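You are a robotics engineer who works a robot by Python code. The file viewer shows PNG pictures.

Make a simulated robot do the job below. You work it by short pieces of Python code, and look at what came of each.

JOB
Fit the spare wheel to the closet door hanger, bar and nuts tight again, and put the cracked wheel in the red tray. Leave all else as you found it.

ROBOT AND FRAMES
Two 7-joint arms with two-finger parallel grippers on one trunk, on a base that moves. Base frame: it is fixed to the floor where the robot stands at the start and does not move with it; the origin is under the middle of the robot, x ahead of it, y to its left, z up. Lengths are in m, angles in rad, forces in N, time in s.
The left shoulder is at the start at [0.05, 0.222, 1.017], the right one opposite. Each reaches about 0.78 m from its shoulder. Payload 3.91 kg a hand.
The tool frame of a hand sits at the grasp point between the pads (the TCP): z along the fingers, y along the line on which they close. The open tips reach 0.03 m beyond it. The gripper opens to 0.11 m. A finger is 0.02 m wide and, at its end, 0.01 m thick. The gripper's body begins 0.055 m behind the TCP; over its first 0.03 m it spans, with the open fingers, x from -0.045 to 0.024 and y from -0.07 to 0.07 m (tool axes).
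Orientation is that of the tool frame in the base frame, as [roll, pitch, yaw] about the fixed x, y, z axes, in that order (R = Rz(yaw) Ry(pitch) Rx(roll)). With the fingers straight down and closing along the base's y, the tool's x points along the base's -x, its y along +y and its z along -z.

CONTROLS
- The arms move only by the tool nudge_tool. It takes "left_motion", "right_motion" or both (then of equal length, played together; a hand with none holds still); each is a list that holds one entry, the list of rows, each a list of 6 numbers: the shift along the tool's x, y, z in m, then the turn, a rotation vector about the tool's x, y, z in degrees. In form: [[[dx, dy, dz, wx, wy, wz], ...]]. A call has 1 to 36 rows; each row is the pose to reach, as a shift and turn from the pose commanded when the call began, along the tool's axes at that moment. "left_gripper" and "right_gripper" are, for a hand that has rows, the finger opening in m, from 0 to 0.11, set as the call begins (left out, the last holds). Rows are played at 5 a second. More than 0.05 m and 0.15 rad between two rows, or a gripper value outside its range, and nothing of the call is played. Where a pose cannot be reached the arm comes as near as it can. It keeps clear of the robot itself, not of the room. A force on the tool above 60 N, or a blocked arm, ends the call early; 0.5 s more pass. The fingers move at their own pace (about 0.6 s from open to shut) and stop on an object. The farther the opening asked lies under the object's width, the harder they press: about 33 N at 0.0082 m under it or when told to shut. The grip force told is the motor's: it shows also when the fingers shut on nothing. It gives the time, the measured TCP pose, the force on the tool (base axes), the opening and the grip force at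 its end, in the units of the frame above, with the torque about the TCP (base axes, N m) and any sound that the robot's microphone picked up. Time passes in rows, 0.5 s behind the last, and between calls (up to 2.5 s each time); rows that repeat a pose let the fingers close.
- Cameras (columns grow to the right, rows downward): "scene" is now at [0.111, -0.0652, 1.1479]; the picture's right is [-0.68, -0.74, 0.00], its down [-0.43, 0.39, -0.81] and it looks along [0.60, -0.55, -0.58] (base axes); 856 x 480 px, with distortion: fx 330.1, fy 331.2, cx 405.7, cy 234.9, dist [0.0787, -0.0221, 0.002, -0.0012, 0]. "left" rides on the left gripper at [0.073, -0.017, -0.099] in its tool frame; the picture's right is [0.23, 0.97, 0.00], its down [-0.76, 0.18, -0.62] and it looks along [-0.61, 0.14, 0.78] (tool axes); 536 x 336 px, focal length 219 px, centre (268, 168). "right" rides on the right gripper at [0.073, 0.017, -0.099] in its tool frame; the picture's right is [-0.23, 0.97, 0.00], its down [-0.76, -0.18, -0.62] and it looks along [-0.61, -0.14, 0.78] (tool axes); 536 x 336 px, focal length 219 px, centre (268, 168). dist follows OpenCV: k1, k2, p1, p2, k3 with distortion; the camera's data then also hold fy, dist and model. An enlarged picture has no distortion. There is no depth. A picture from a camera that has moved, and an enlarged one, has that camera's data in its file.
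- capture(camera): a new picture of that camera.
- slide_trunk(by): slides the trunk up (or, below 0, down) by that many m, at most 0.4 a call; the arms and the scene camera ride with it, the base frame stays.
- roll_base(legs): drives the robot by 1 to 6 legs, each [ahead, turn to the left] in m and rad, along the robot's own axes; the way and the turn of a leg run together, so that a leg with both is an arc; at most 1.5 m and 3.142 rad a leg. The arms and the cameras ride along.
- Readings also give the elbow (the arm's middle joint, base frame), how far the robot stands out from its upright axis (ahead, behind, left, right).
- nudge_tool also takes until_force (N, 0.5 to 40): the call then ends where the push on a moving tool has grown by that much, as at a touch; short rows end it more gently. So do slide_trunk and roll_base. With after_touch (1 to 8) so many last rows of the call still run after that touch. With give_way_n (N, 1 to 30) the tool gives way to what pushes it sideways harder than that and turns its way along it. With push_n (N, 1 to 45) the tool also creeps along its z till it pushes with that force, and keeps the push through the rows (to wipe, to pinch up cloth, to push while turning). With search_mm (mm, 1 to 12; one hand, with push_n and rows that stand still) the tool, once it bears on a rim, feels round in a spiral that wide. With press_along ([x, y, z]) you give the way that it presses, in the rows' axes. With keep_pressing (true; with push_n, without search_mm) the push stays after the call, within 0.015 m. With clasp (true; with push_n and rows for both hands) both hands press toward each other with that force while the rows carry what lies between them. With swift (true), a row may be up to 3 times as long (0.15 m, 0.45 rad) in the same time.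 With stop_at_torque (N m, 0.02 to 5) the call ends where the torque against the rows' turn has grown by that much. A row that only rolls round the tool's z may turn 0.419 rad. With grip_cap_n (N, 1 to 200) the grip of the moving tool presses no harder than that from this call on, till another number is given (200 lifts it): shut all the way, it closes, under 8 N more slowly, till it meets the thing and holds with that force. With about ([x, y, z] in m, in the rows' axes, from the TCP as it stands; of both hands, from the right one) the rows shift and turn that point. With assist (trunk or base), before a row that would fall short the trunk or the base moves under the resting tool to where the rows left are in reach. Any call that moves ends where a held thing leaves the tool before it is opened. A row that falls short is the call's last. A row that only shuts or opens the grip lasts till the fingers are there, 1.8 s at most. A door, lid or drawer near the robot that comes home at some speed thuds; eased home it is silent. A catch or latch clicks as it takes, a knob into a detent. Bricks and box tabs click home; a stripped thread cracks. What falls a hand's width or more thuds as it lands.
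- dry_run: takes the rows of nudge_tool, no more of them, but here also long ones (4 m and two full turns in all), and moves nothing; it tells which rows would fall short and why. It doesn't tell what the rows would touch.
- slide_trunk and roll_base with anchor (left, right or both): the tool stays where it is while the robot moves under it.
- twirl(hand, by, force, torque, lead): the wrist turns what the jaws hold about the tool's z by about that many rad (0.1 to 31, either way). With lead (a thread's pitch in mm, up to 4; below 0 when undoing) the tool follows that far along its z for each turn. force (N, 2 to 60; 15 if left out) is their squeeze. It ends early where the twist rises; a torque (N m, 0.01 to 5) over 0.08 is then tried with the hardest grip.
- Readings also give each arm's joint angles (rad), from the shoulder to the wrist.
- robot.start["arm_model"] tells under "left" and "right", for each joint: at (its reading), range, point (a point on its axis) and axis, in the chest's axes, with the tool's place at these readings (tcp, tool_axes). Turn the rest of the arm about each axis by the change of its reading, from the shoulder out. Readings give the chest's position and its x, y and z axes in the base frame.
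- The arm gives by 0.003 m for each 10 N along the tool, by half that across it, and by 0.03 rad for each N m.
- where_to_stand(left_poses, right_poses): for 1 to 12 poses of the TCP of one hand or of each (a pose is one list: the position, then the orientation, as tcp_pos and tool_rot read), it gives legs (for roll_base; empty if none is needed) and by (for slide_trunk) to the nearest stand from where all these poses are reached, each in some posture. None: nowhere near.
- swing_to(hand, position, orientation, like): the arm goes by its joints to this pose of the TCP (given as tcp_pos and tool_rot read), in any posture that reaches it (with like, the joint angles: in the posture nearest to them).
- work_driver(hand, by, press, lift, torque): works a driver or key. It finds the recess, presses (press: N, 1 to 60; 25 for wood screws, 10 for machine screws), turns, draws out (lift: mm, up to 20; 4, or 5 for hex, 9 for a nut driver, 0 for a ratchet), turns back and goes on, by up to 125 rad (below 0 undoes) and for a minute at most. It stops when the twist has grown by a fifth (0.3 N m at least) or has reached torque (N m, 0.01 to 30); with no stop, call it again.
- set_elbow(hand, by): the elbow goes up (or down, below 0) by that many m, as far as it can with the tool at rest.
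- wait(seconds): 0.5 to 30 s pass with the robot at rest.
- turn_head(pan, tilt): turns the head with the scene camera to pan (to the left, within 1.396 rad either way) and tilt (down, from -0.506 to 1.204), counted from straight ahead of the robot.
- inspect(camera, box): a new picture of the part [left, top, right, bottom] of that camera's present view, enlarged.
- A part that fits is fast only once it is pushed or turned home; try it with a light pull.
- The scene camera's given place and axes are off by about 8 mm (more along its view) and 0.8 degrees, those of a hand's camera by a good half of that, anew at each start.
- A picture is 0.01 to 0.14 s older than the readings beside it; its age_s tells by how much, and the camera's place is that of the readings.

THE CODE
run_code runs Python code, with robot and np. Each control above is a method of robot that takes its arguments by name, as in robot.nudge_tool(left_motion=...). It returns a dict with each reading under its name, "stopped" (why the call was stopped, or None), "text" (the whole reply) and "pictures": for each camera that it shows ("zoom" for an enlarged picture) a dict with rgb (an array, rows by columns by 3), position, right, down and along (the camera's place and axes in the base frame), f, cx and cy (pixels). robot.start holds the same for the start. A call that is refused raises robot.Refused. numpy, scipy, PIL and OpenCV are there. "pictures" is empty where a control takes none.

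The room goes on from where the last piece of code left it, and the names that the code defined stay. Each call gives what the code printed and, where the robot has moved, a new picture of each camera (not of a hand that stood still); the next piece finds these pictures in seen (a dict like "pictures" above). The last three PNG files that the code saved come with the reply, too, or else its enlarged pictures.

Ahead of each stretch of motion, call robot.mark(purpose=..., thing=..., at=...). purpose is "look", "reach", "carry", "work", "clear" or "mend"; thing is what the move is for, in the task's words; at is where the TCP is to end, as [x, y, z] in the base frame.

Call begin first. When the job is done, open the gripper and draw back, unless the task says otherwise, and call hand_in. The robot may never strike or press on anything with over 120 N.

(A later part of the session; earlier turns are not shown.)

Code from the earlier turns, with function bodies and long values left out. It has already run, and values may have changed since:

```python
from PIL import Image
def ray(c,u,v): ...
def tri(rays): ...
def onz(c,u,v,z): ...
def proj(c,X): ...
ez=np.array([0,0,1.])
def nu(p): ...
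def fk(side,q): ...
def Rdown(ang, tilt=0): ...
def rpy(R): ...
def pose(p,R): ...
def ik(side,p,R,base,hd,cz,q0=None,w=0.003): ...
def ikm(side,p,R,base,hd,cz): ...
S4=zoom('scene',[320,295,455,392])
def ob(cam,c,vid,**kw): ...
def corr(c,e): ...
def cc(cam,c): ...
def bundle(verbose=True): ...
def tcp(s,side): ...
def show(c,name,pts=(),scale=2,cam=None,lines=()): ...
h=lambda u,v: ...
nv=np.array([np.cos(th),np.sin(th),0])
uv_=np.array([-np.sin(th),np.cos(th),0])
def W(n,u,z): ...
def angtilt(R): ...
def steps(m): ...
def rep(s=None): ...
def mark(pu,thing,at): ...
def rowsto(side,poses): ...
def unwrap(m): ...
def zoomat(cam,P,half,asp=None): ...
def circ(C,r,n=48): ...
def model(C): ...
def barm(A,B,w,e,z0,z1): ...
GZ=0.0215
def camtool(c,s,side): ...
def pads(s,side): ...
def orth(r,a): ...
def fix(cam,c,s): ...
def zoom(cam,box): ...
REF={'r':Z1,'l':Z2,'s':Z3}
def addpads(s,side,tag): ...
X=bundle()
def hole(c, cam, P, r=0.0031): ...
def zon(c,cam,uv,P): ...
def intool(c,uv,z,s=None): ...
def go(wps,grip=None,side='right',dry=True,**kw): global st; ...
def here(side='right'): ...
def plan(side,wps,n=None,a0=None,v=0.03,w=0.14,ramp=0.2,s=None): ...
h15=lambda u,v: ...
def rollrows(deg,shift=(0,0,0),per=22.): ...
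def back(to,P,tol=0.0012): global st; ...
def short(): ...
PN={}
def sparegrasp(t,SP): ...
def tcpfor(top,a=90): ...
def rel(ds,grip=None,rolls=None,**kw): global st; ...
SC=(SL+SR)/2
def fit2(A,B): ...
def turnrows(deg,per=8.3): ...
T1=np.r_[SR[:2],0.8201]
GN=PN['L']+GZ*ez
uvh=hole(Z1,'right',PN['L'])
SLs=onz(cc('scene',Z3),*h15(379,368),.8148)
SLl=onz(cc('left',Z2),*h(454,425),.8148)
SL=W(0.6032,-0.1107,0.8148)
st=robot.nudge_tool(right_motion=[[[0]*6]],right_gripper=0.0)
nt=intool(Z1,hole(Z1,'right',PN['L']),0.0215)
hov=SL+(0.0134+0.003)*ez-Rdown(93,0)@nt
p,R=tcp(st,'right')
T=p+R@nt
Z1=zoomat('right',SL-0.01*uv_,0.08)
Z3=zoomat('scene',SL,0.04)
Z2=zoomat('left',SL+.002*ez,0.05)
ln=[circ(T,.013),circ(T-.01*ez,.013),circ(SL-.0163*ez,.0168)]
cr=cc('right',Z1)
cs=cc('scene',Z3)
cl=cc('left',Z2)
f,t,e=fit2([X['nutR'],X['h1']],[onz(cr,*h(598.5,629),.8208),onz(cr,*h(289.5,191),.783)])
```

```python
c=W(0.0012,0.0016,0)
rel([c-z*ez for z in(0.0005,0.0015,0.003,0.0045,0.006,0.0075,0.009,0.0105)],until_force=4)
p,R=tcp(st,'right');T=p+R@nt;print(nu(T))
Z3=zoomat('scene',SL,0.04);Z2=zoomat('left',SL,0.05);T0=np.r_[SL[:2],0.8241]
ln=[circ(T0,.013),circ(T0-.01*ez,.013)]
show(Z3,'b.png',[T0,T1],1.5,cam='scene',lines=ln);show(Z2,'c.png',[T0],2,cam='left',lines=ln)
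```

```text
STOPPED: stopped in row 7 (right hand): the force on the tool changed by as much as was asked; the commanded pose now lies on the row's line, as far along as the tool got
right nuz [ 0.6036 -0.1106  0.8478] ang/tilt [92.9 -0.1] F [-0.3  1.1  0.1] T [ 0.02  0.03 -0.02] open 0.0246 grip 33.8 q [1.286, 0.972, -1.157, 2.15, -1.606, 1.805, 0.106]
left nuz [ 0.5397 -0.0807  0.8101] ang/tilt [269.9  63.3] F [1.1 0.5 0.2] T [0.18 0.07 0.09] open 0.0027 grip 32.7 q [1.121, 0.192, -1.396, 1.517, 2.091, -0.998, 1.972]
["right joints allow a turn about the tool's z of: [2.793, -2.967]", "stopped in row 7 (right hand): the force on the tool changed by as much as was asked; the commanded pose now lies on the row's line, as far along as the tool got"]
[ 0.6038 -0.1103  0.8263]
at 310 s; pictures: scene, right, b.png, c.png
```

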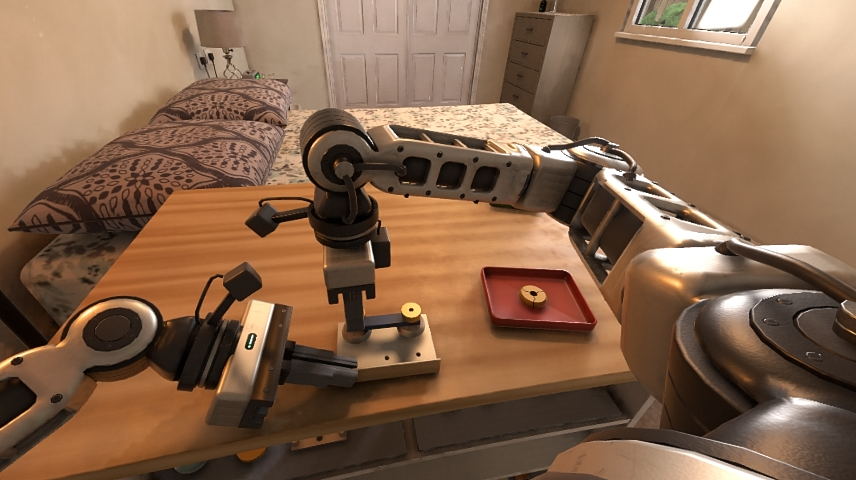

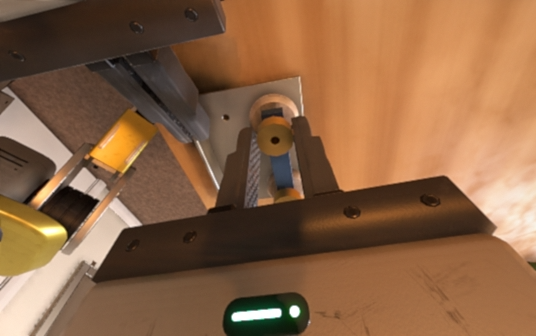

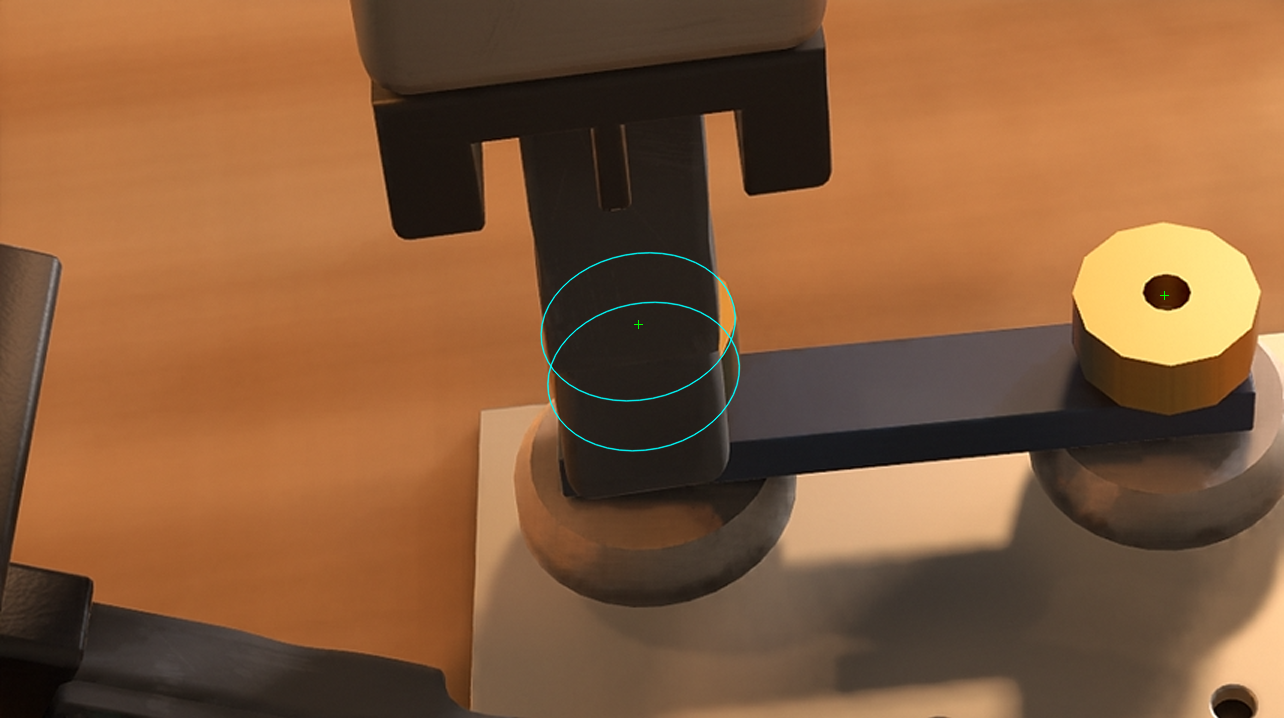

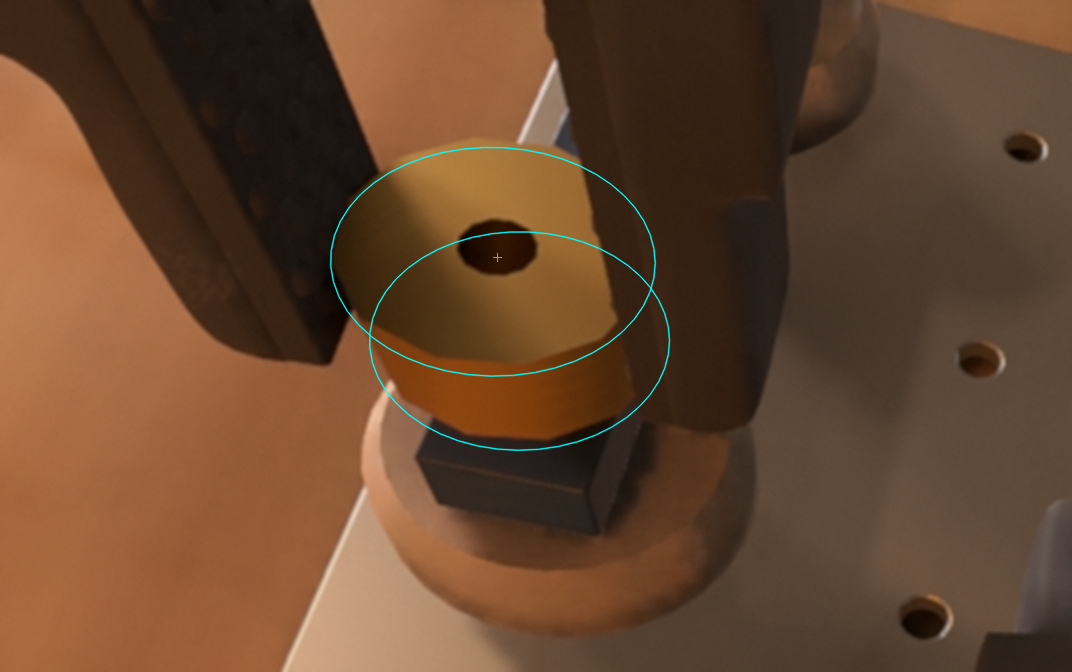

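```python
mark('work','left nut',np.r_[SL[:2],0.8415])
LB=[100,35,230,150];Za=zoom('left',LB)
st=robot.nudge_tool(right_motion=turnrows(150),about=[0.0003,0.0,0.025],push_n=3,stop_at_torque=0.15);rep()
Zb=zoom('left',LB);Z1=zoomat('right',T0,0.05);Z3=zoomat('scene',SL,0.04)
print(hole(Za,'left',T0),hole(Zb,'left',T0),proj(cc('left',Zb),T0-.001*ez)-proj(cc('left',Zb),T0))
show(Z1,'a.png',[T0],2,cam='right');show(Z3,'b.png',[T0,T1],1.5,cam='scene',lines=ln);show(Zb,'c.png',[T0],2,cam='left',lines=ln)
```

```text
right nuz [ 0.6035 -0.111   0.8473] ang/tilt [-56.7   0.2] F [ 3.2 -3.4  4.1] T [-0.05 -0.04  0.01] open 0.0246 grip 32.8 q [1.227, 0.956, -1.091, 2.155, -1.634, 1.845, 2.721]
left nuz [ 0.54   -0.0795  0.8105] ang/tilt [269.8  63.1] F [-2.2  3.4  0.8] T [-0.03 -0.01  0.02] open 0.0027 grip 33.6 q [1.121, 0.194, -1.396, 1.518, 2.089, -1.0, 1.974]
["right joints allow a turn about the tool's z of: [0.175, -5.585]"]
[223.8294 156.1743] [250.8915 135.4144] [1.2998 4.097 ]
at 314 s; pictures: scene, right, a.png, b.png, c.png
```

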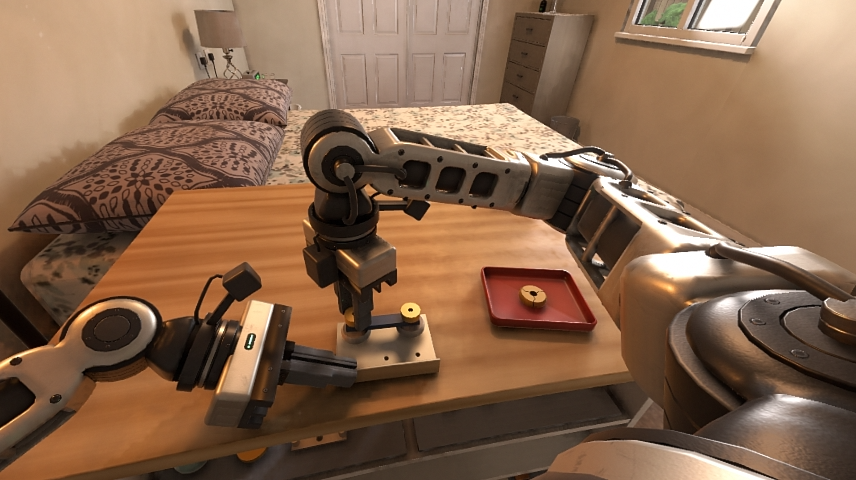

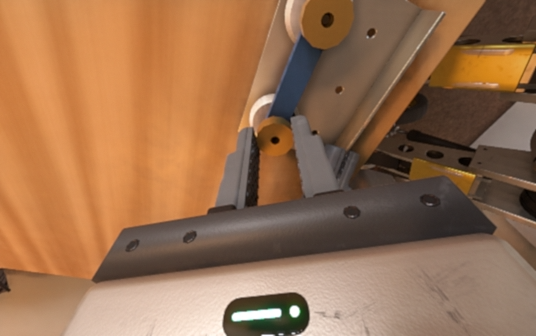

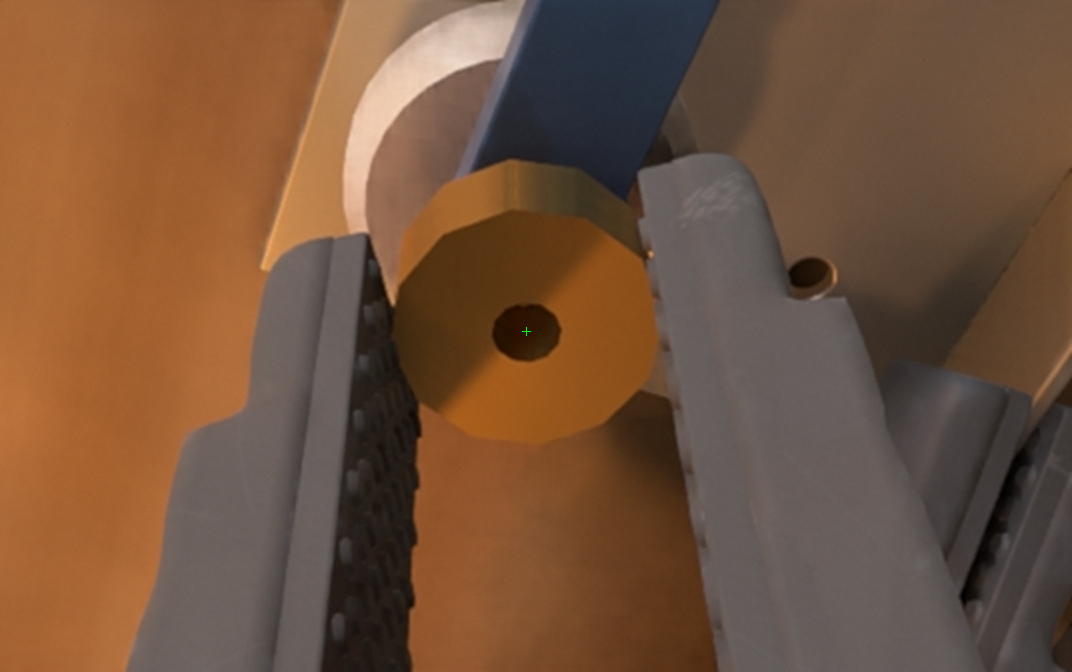

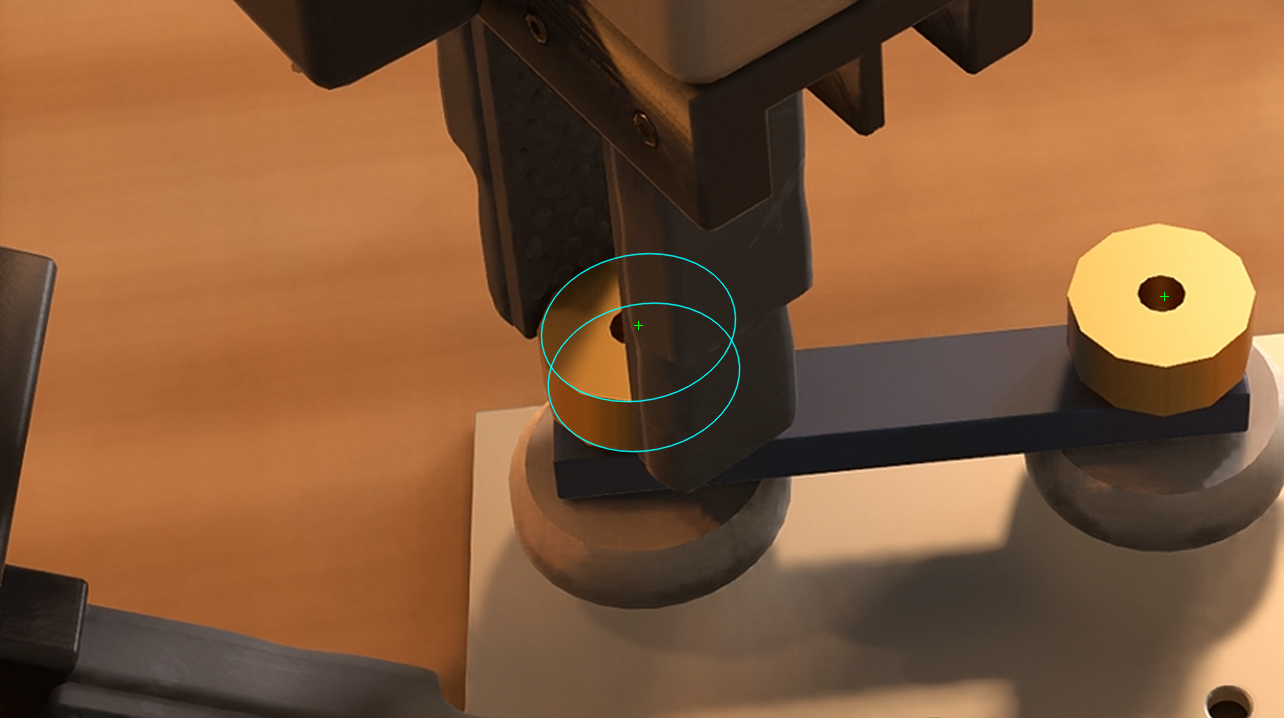

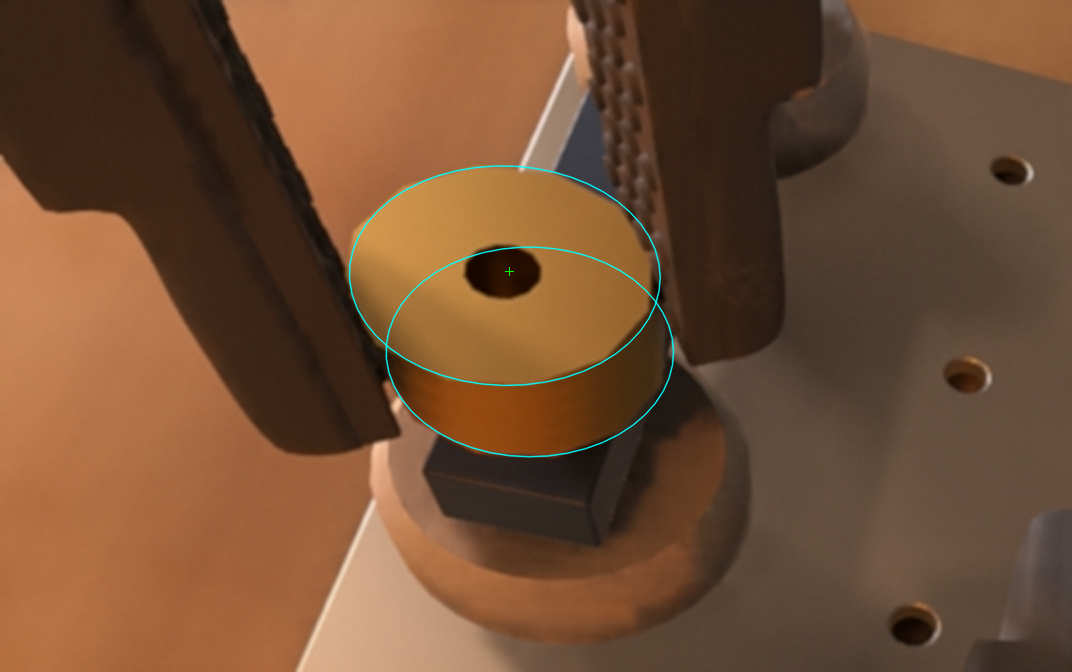

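```python
def grip(wd):
    global st
    st=robot.nudge_tool(right_motion=[[[0]*6]],right_gripper=wd)
turned=150
for i in range(8):
    grip(0.035)
    st=robot.nudge_tool(right_motion=rollrows(-150,(0.0008,0,0) if i==0 else (0,0,0.0004)))
    if st['stopped']: short();break
    grip(0.0)
    st=robot.nudge_tool(right_motion=rollrows(150),stop_at_torque=0.15);turned+=150
    Zb=zoom('left',LB);print(turned,hole(Zb,'left',T0-turned/360e3*ez).round(1),st['right_wrist_torque'][2],end=' ');short()
    if st['stopped'] or np.linalg.norm(st['right_ft_force'])>12: break
rep();show(Zb,'c.png',[np.r_[SL[:2],0.8201]],2,cam='left')
```

```text
300 [251.6 136.9] 0.01 320.1 [ 0.6033 -0.1109  0.8442] [-57.1  -0. ] [-0.7 -0.5  0. ] 0.0247 2.723 None
450 [252.  138.8] 0.01 325.6 [ 0.6037 -0.1111  0.8441] [-57.   -0.2] [-0.9 -0.5  0.4] 0.0244 2.717 None
600 [252.6 140.3] 0.03 330.9 [ 0.6037 -0.1105  0.8454] [-56.7  -0.3] [-0.9 -1.1 -0.8] 0.0246 2.714 None
750 [253.5 141.9] -0.02 336.1 [ 0.6041 -0.1109  0.8446] [-57.   -0.1] [ 0.4  0.5 -0.9] 0.0246 2.721 None
900 [253.7 143.8] 0.01 341.4 [ 0.6043 -0.1112  0.8429] [-56.7  -0.1] [ 1.6 -0.8  0. ] 0.0245 2.717 None
1050 [254.2 145.4] 0.02 346.7 [ 0.6052 -0.1108  0.8422] [-56.7   0. ] [ 0.9 -1.5  0.6] 0.0245 2.717 None
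1200 [254.9 147. ] 0.03 352.0 [ 0.605  -0.1102  0.8433] [-57.1  -0.1] [-0.9 -1.1  0.1] 0.0246 2.721 None
1350 [255.3 148.6] 0.02 357.4 [ 0.6039 -0.1109  0.8418] [-56.9  -0.3] [-1.4 -0.3 -0.2] 0.0248 2.717 None
right nuz [ 0.6039 -0.1109  0.8418] ang/tilt [-56.9  -0.3] F [-1.4 -0.3 -0.2] T [ 0.   -0.01  0.02] open 0.0248 grip 32.9 q [1.258, 0.977, -1.145, 2.157, -1.625, 1.796, 2.717]
left nuz [ 0.5406 -0.0807  0.8115] ang/tilt [270.   63.2] F [1.4 1.3 0.3] T [-0.13  0.05  0.05] open 0.0027 grip 32.9 q [1.121, 0.192, -1.396, 1.517, 2.091, -0.998, 1.972]
["right joints allow a turn about the tool's z of: [0.175, -5.585]"]
at 357 s; pictures: scene, right, c.png
```

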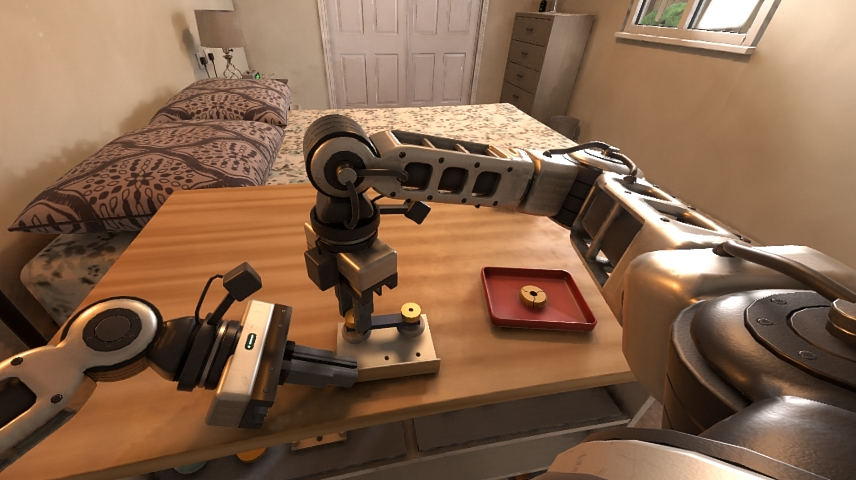

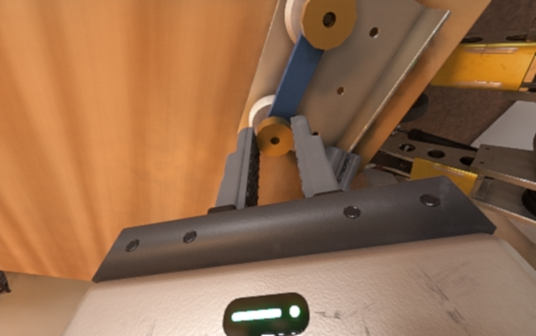

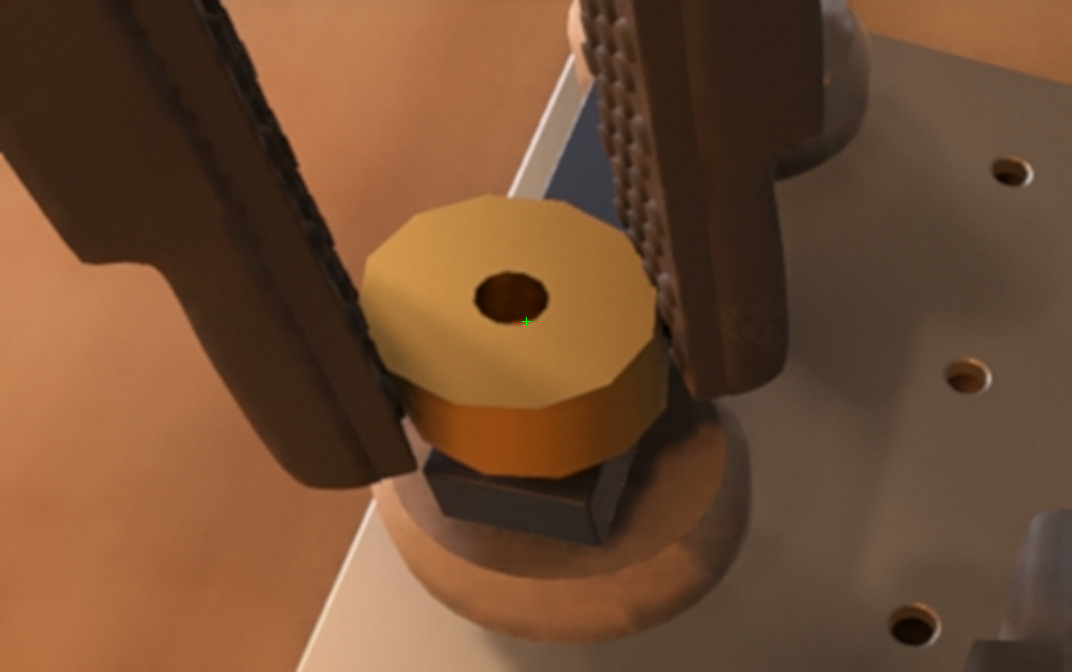

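```python
grip(0.035)
st=robot.nudge_tool(right_motion=rollrows(-150,(0,0,0.0005)));short()
grip(0.0)
angs=[5,15,27,39,50,60,68,75]+list(np.arange(80,150,3.0))
st=robot.nudge_tool(right_motion=[[[0,0,0,0,0,float(a)] for a in angs]],stop_at_torque=0.31);rep()
Zb=zoom('left',LB);uv=hole(Zb,'left',np.r_[SL[:2],0.821]);print(uv)
nrm=lambda c,uv:np.array([(uv[0]-c['cx'])/c['f'],(uv[1]-c['cy'])/c['f']])*Zb['f']
print('now  nut-h2',nrm(Zb,uv)-nrm(Zb,h(967,376)),'first',nrm(REF['l'],hole(REF['l'],'left',X['nutL']))-nrm(REF['l'],h(604,309)),nrm(Zb,uv),nrm(REF['l'],hole(REF['l'],'left',X['nutL'])))
show(Zb,'c.png',[],2,cam='left')
```

```text
360.1 [ 0.6045 -0.1096  0.8417] [93.4  0.2] [0.3 0.1 0.7] 0.0343 0.094 None
STOPPED: stopped in row 23 (right hand): the torque grew by the amount asked; the commanded pose is now the measured one
right nuz [ 0.6042 -0.11    0.8412] ang/tilt [-26.2  -0.3] F [-0.4 -0.1  0.2] T [ 0.04 -0.   -0.06] open 0.0243 grip 33.2 q [1.264, 0.977, -1.155, 2.154, -1.623, 1.792, 2.182]
left nuz [ 0.5405 -0.0806  0.8115] ang/tilt [269.7  63.3] F [ 0.1 -0.4 -0.2] T [-0.14 -0.   -0.06] open 0.0027 grip 33.0 q [1.119, 0.19, -1.396, 1.511, 2.093, -1.004, 1.967]
["right joints allow a turn about the tool's z of: [0.698, -5.061]", 'stopped in row 23 (right hand): the torque grew by the amount asked; the commanded pose is now the measured one']
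[256.0051 149.483 ]
now  nut-h2 [-227.2449  -38.267 ] first [-228.2316  -37.1764] [-312.8949 -239.117 ] [-313.7764 -238.2208]
at 368 s; pictures: scene, right, c.png
```

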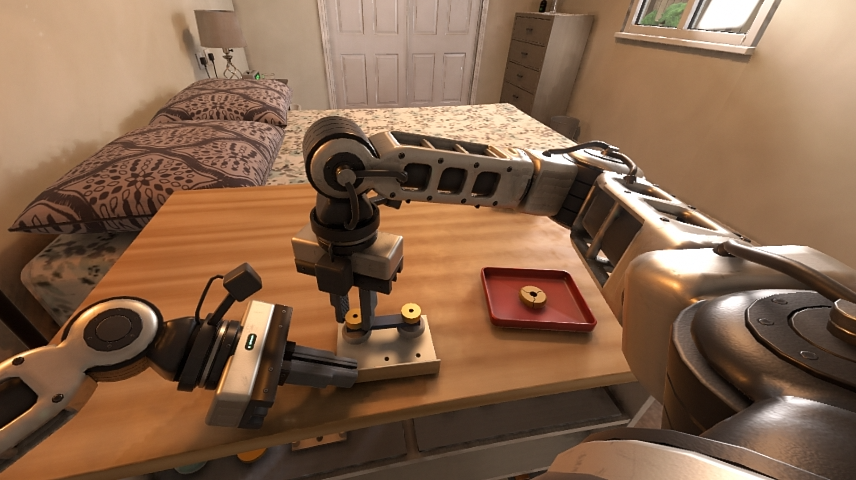

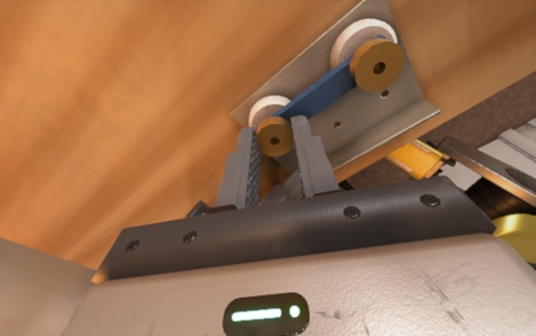

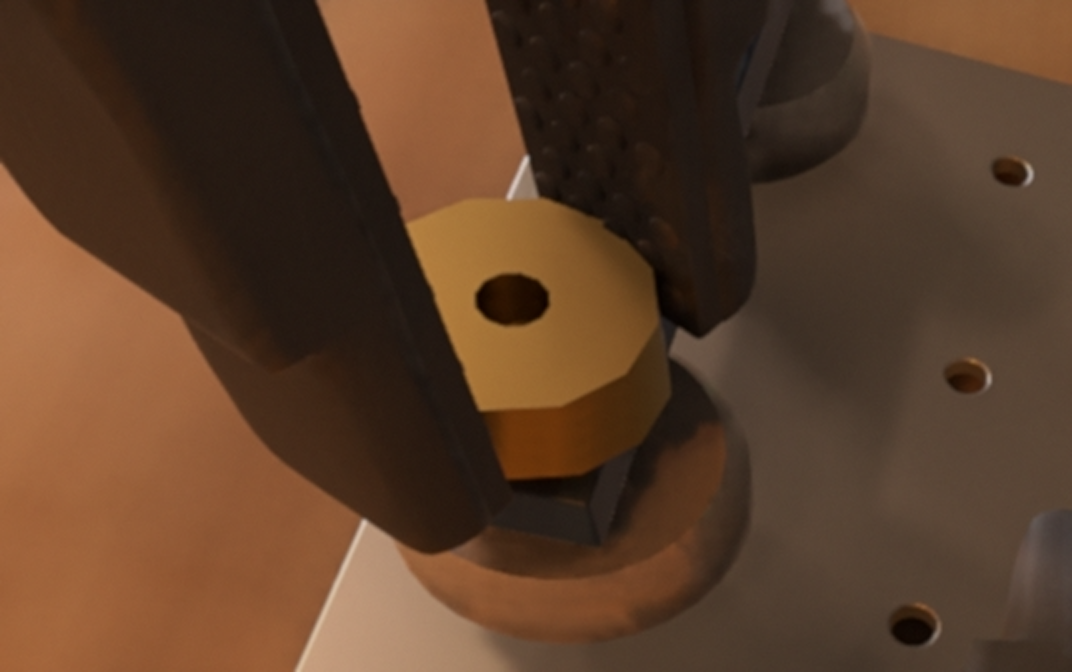

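```python
pr=here();pl=here('left');endR=pr+0.12*ez-0.07*uv_+0.03*nv
mark('clear','closet door hanger',endR)
st=robot.nudge_tool(right_motion=[[[0]*6]],left_motion=[[[0]*6]],right_gripper=0.045,left_gripper=0.028);rep()
mR=plan('right',[(pr+0.035*ez,-26,0),(endR,-26,0)],n=10);mL=plan('left',[(pl+0.025*ez+0.015*uv_,270,63),(pl+0.09*ez+0.08*uv_,270,63)],n=10)
t=robot.dry_run(left_motion=mL,right_motion=mR)['text'];print(t)
assert 'every row' in t and st['left_opening']>0.02 and st['right_opening']>0.04
st=robot.nudge_tool(left_motion=mL,right_motion=mR);rep()
Ze=zoom('scene',[320,295,455,392]);Zt=zoom('scene',[470,258,605,342])
for k in('nutL','nutR'): print(k,hole(S4,'scene',X[k]),hole(Ze,'scene',X[k]))
Image.fromarray(np.vstack([S4['rgb'],Ze['rgb']])).save('a.png');Image.fromarray(Zt['rgb']).save('b.png')
Zl=zoomat('left',SC-.01*ez,0.06);show(Zl,'c.png',[],2,cam='left')
```

```text
right nuz [ 0.6042 -0.1099  0.8412] ang/tilt [-26.3  -0.4] F [-0.4 -0.4 -0.8] T [ 0.   -0.01  0.01] open 0.0454 grip 0.0 q [1.264, 0.977, -1.155, 2.154, -1.623, 1.792, 2.182]
left nuz [ 0.5405 -0.0806  0.8116] ang/tilt [269.7  63.3] F [ 0.4 -0.6  0.1] T [ 0.02 -0.01 -0.02] open 0.0276 grip 0.1 q [1.119, 0.19, -1.396, 1.511, 2.093, -1.004, 1.967]
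['left_mean force: [-0.21, -0.3, 0.03]', 'right_mean force: [-0.06, 0.16, -0.24]', "left joints allow a turn about the tool's z of: [5.061, -1.396]", "right joints allow a turn about the tool's z of: [0.698, -5.061]"]
every row is in reach
right nuz [ 0.634  -0.1805  0.9611] ang/tilt [-25.7   0.1] F [-0.7  0.6  0.8] T [ 0.04  0.01 -0.04] open 0.0454 grip 0.0 q [1.658, 1.183, -1.176, 2.075, -1.3, 1.963, 1.988]
left nuz [0.5399 0.0004 0.8998] ang/tilt [-89.9  63. ] F [ 0.  -0.3  0.7] T [-0.01 -0.03  0.02] open 0.0276 grip 0.1 q [1.265, 0.347, -1.253, 1.552, 2.231, -1.197, 2.021]
["left joints allow a turn about the tool's z of: [5.061, -1.396]", "right joints allow a turn about the tool's z of: [1.047, -4.887]"]
nutL [260.5191 108.3411] [264.4801 106.5272]
nutR [541.1741  79.9647] [545.6114  80.5245]
at 371 s; pictures: scene, right, left, a.png, b.png, c.png
```

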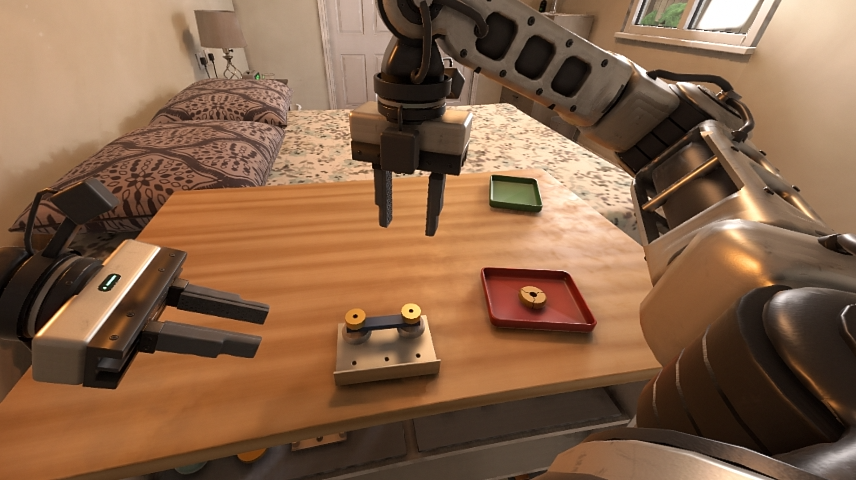

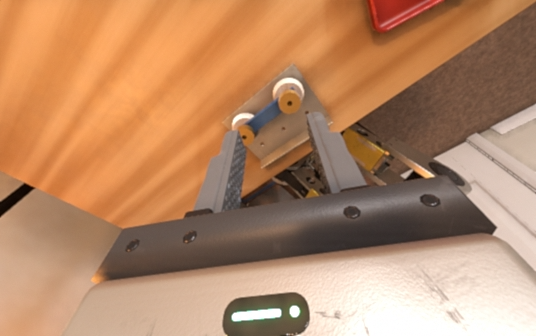

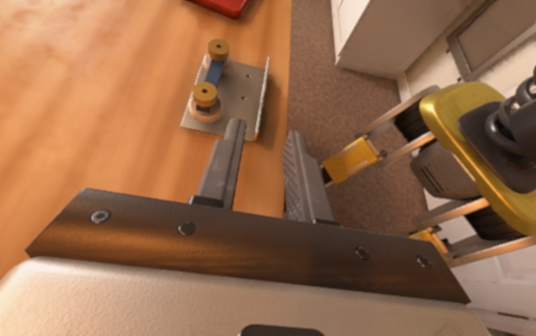

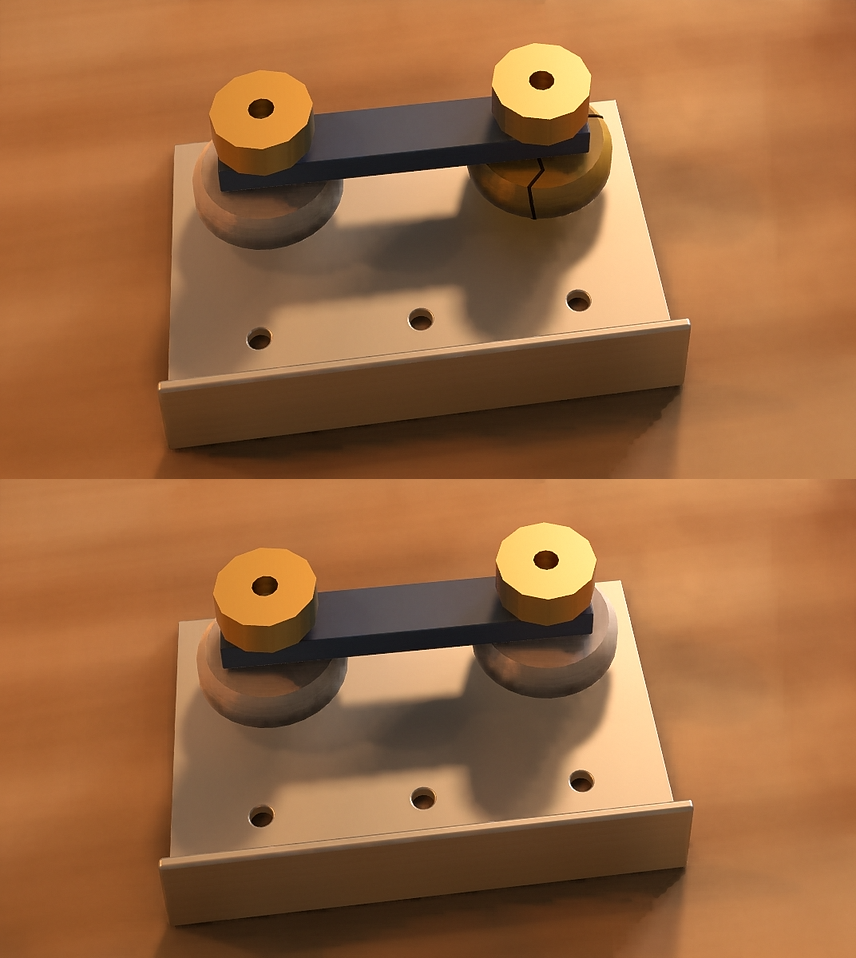

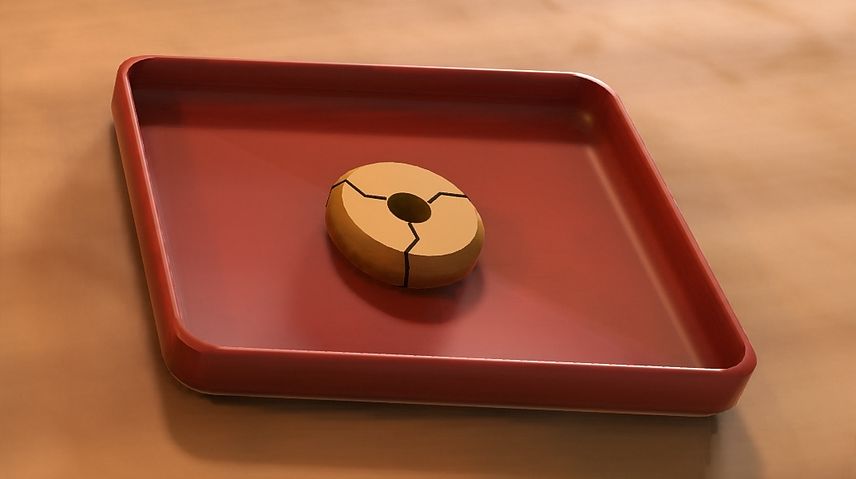

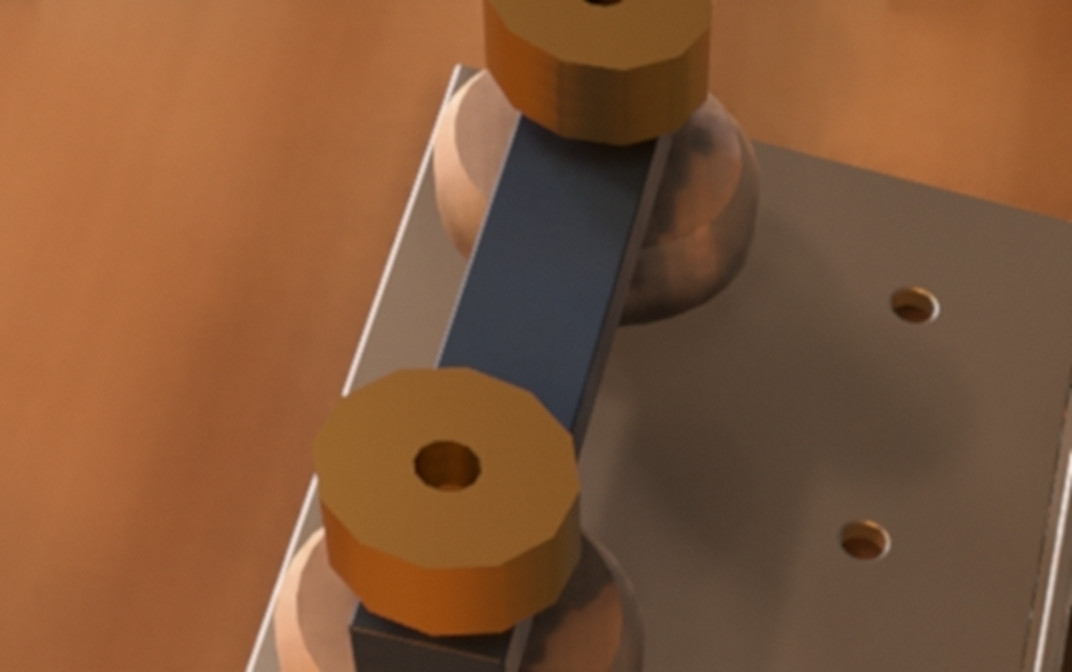

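Request:
hand_in()

```text
Handed in.
```

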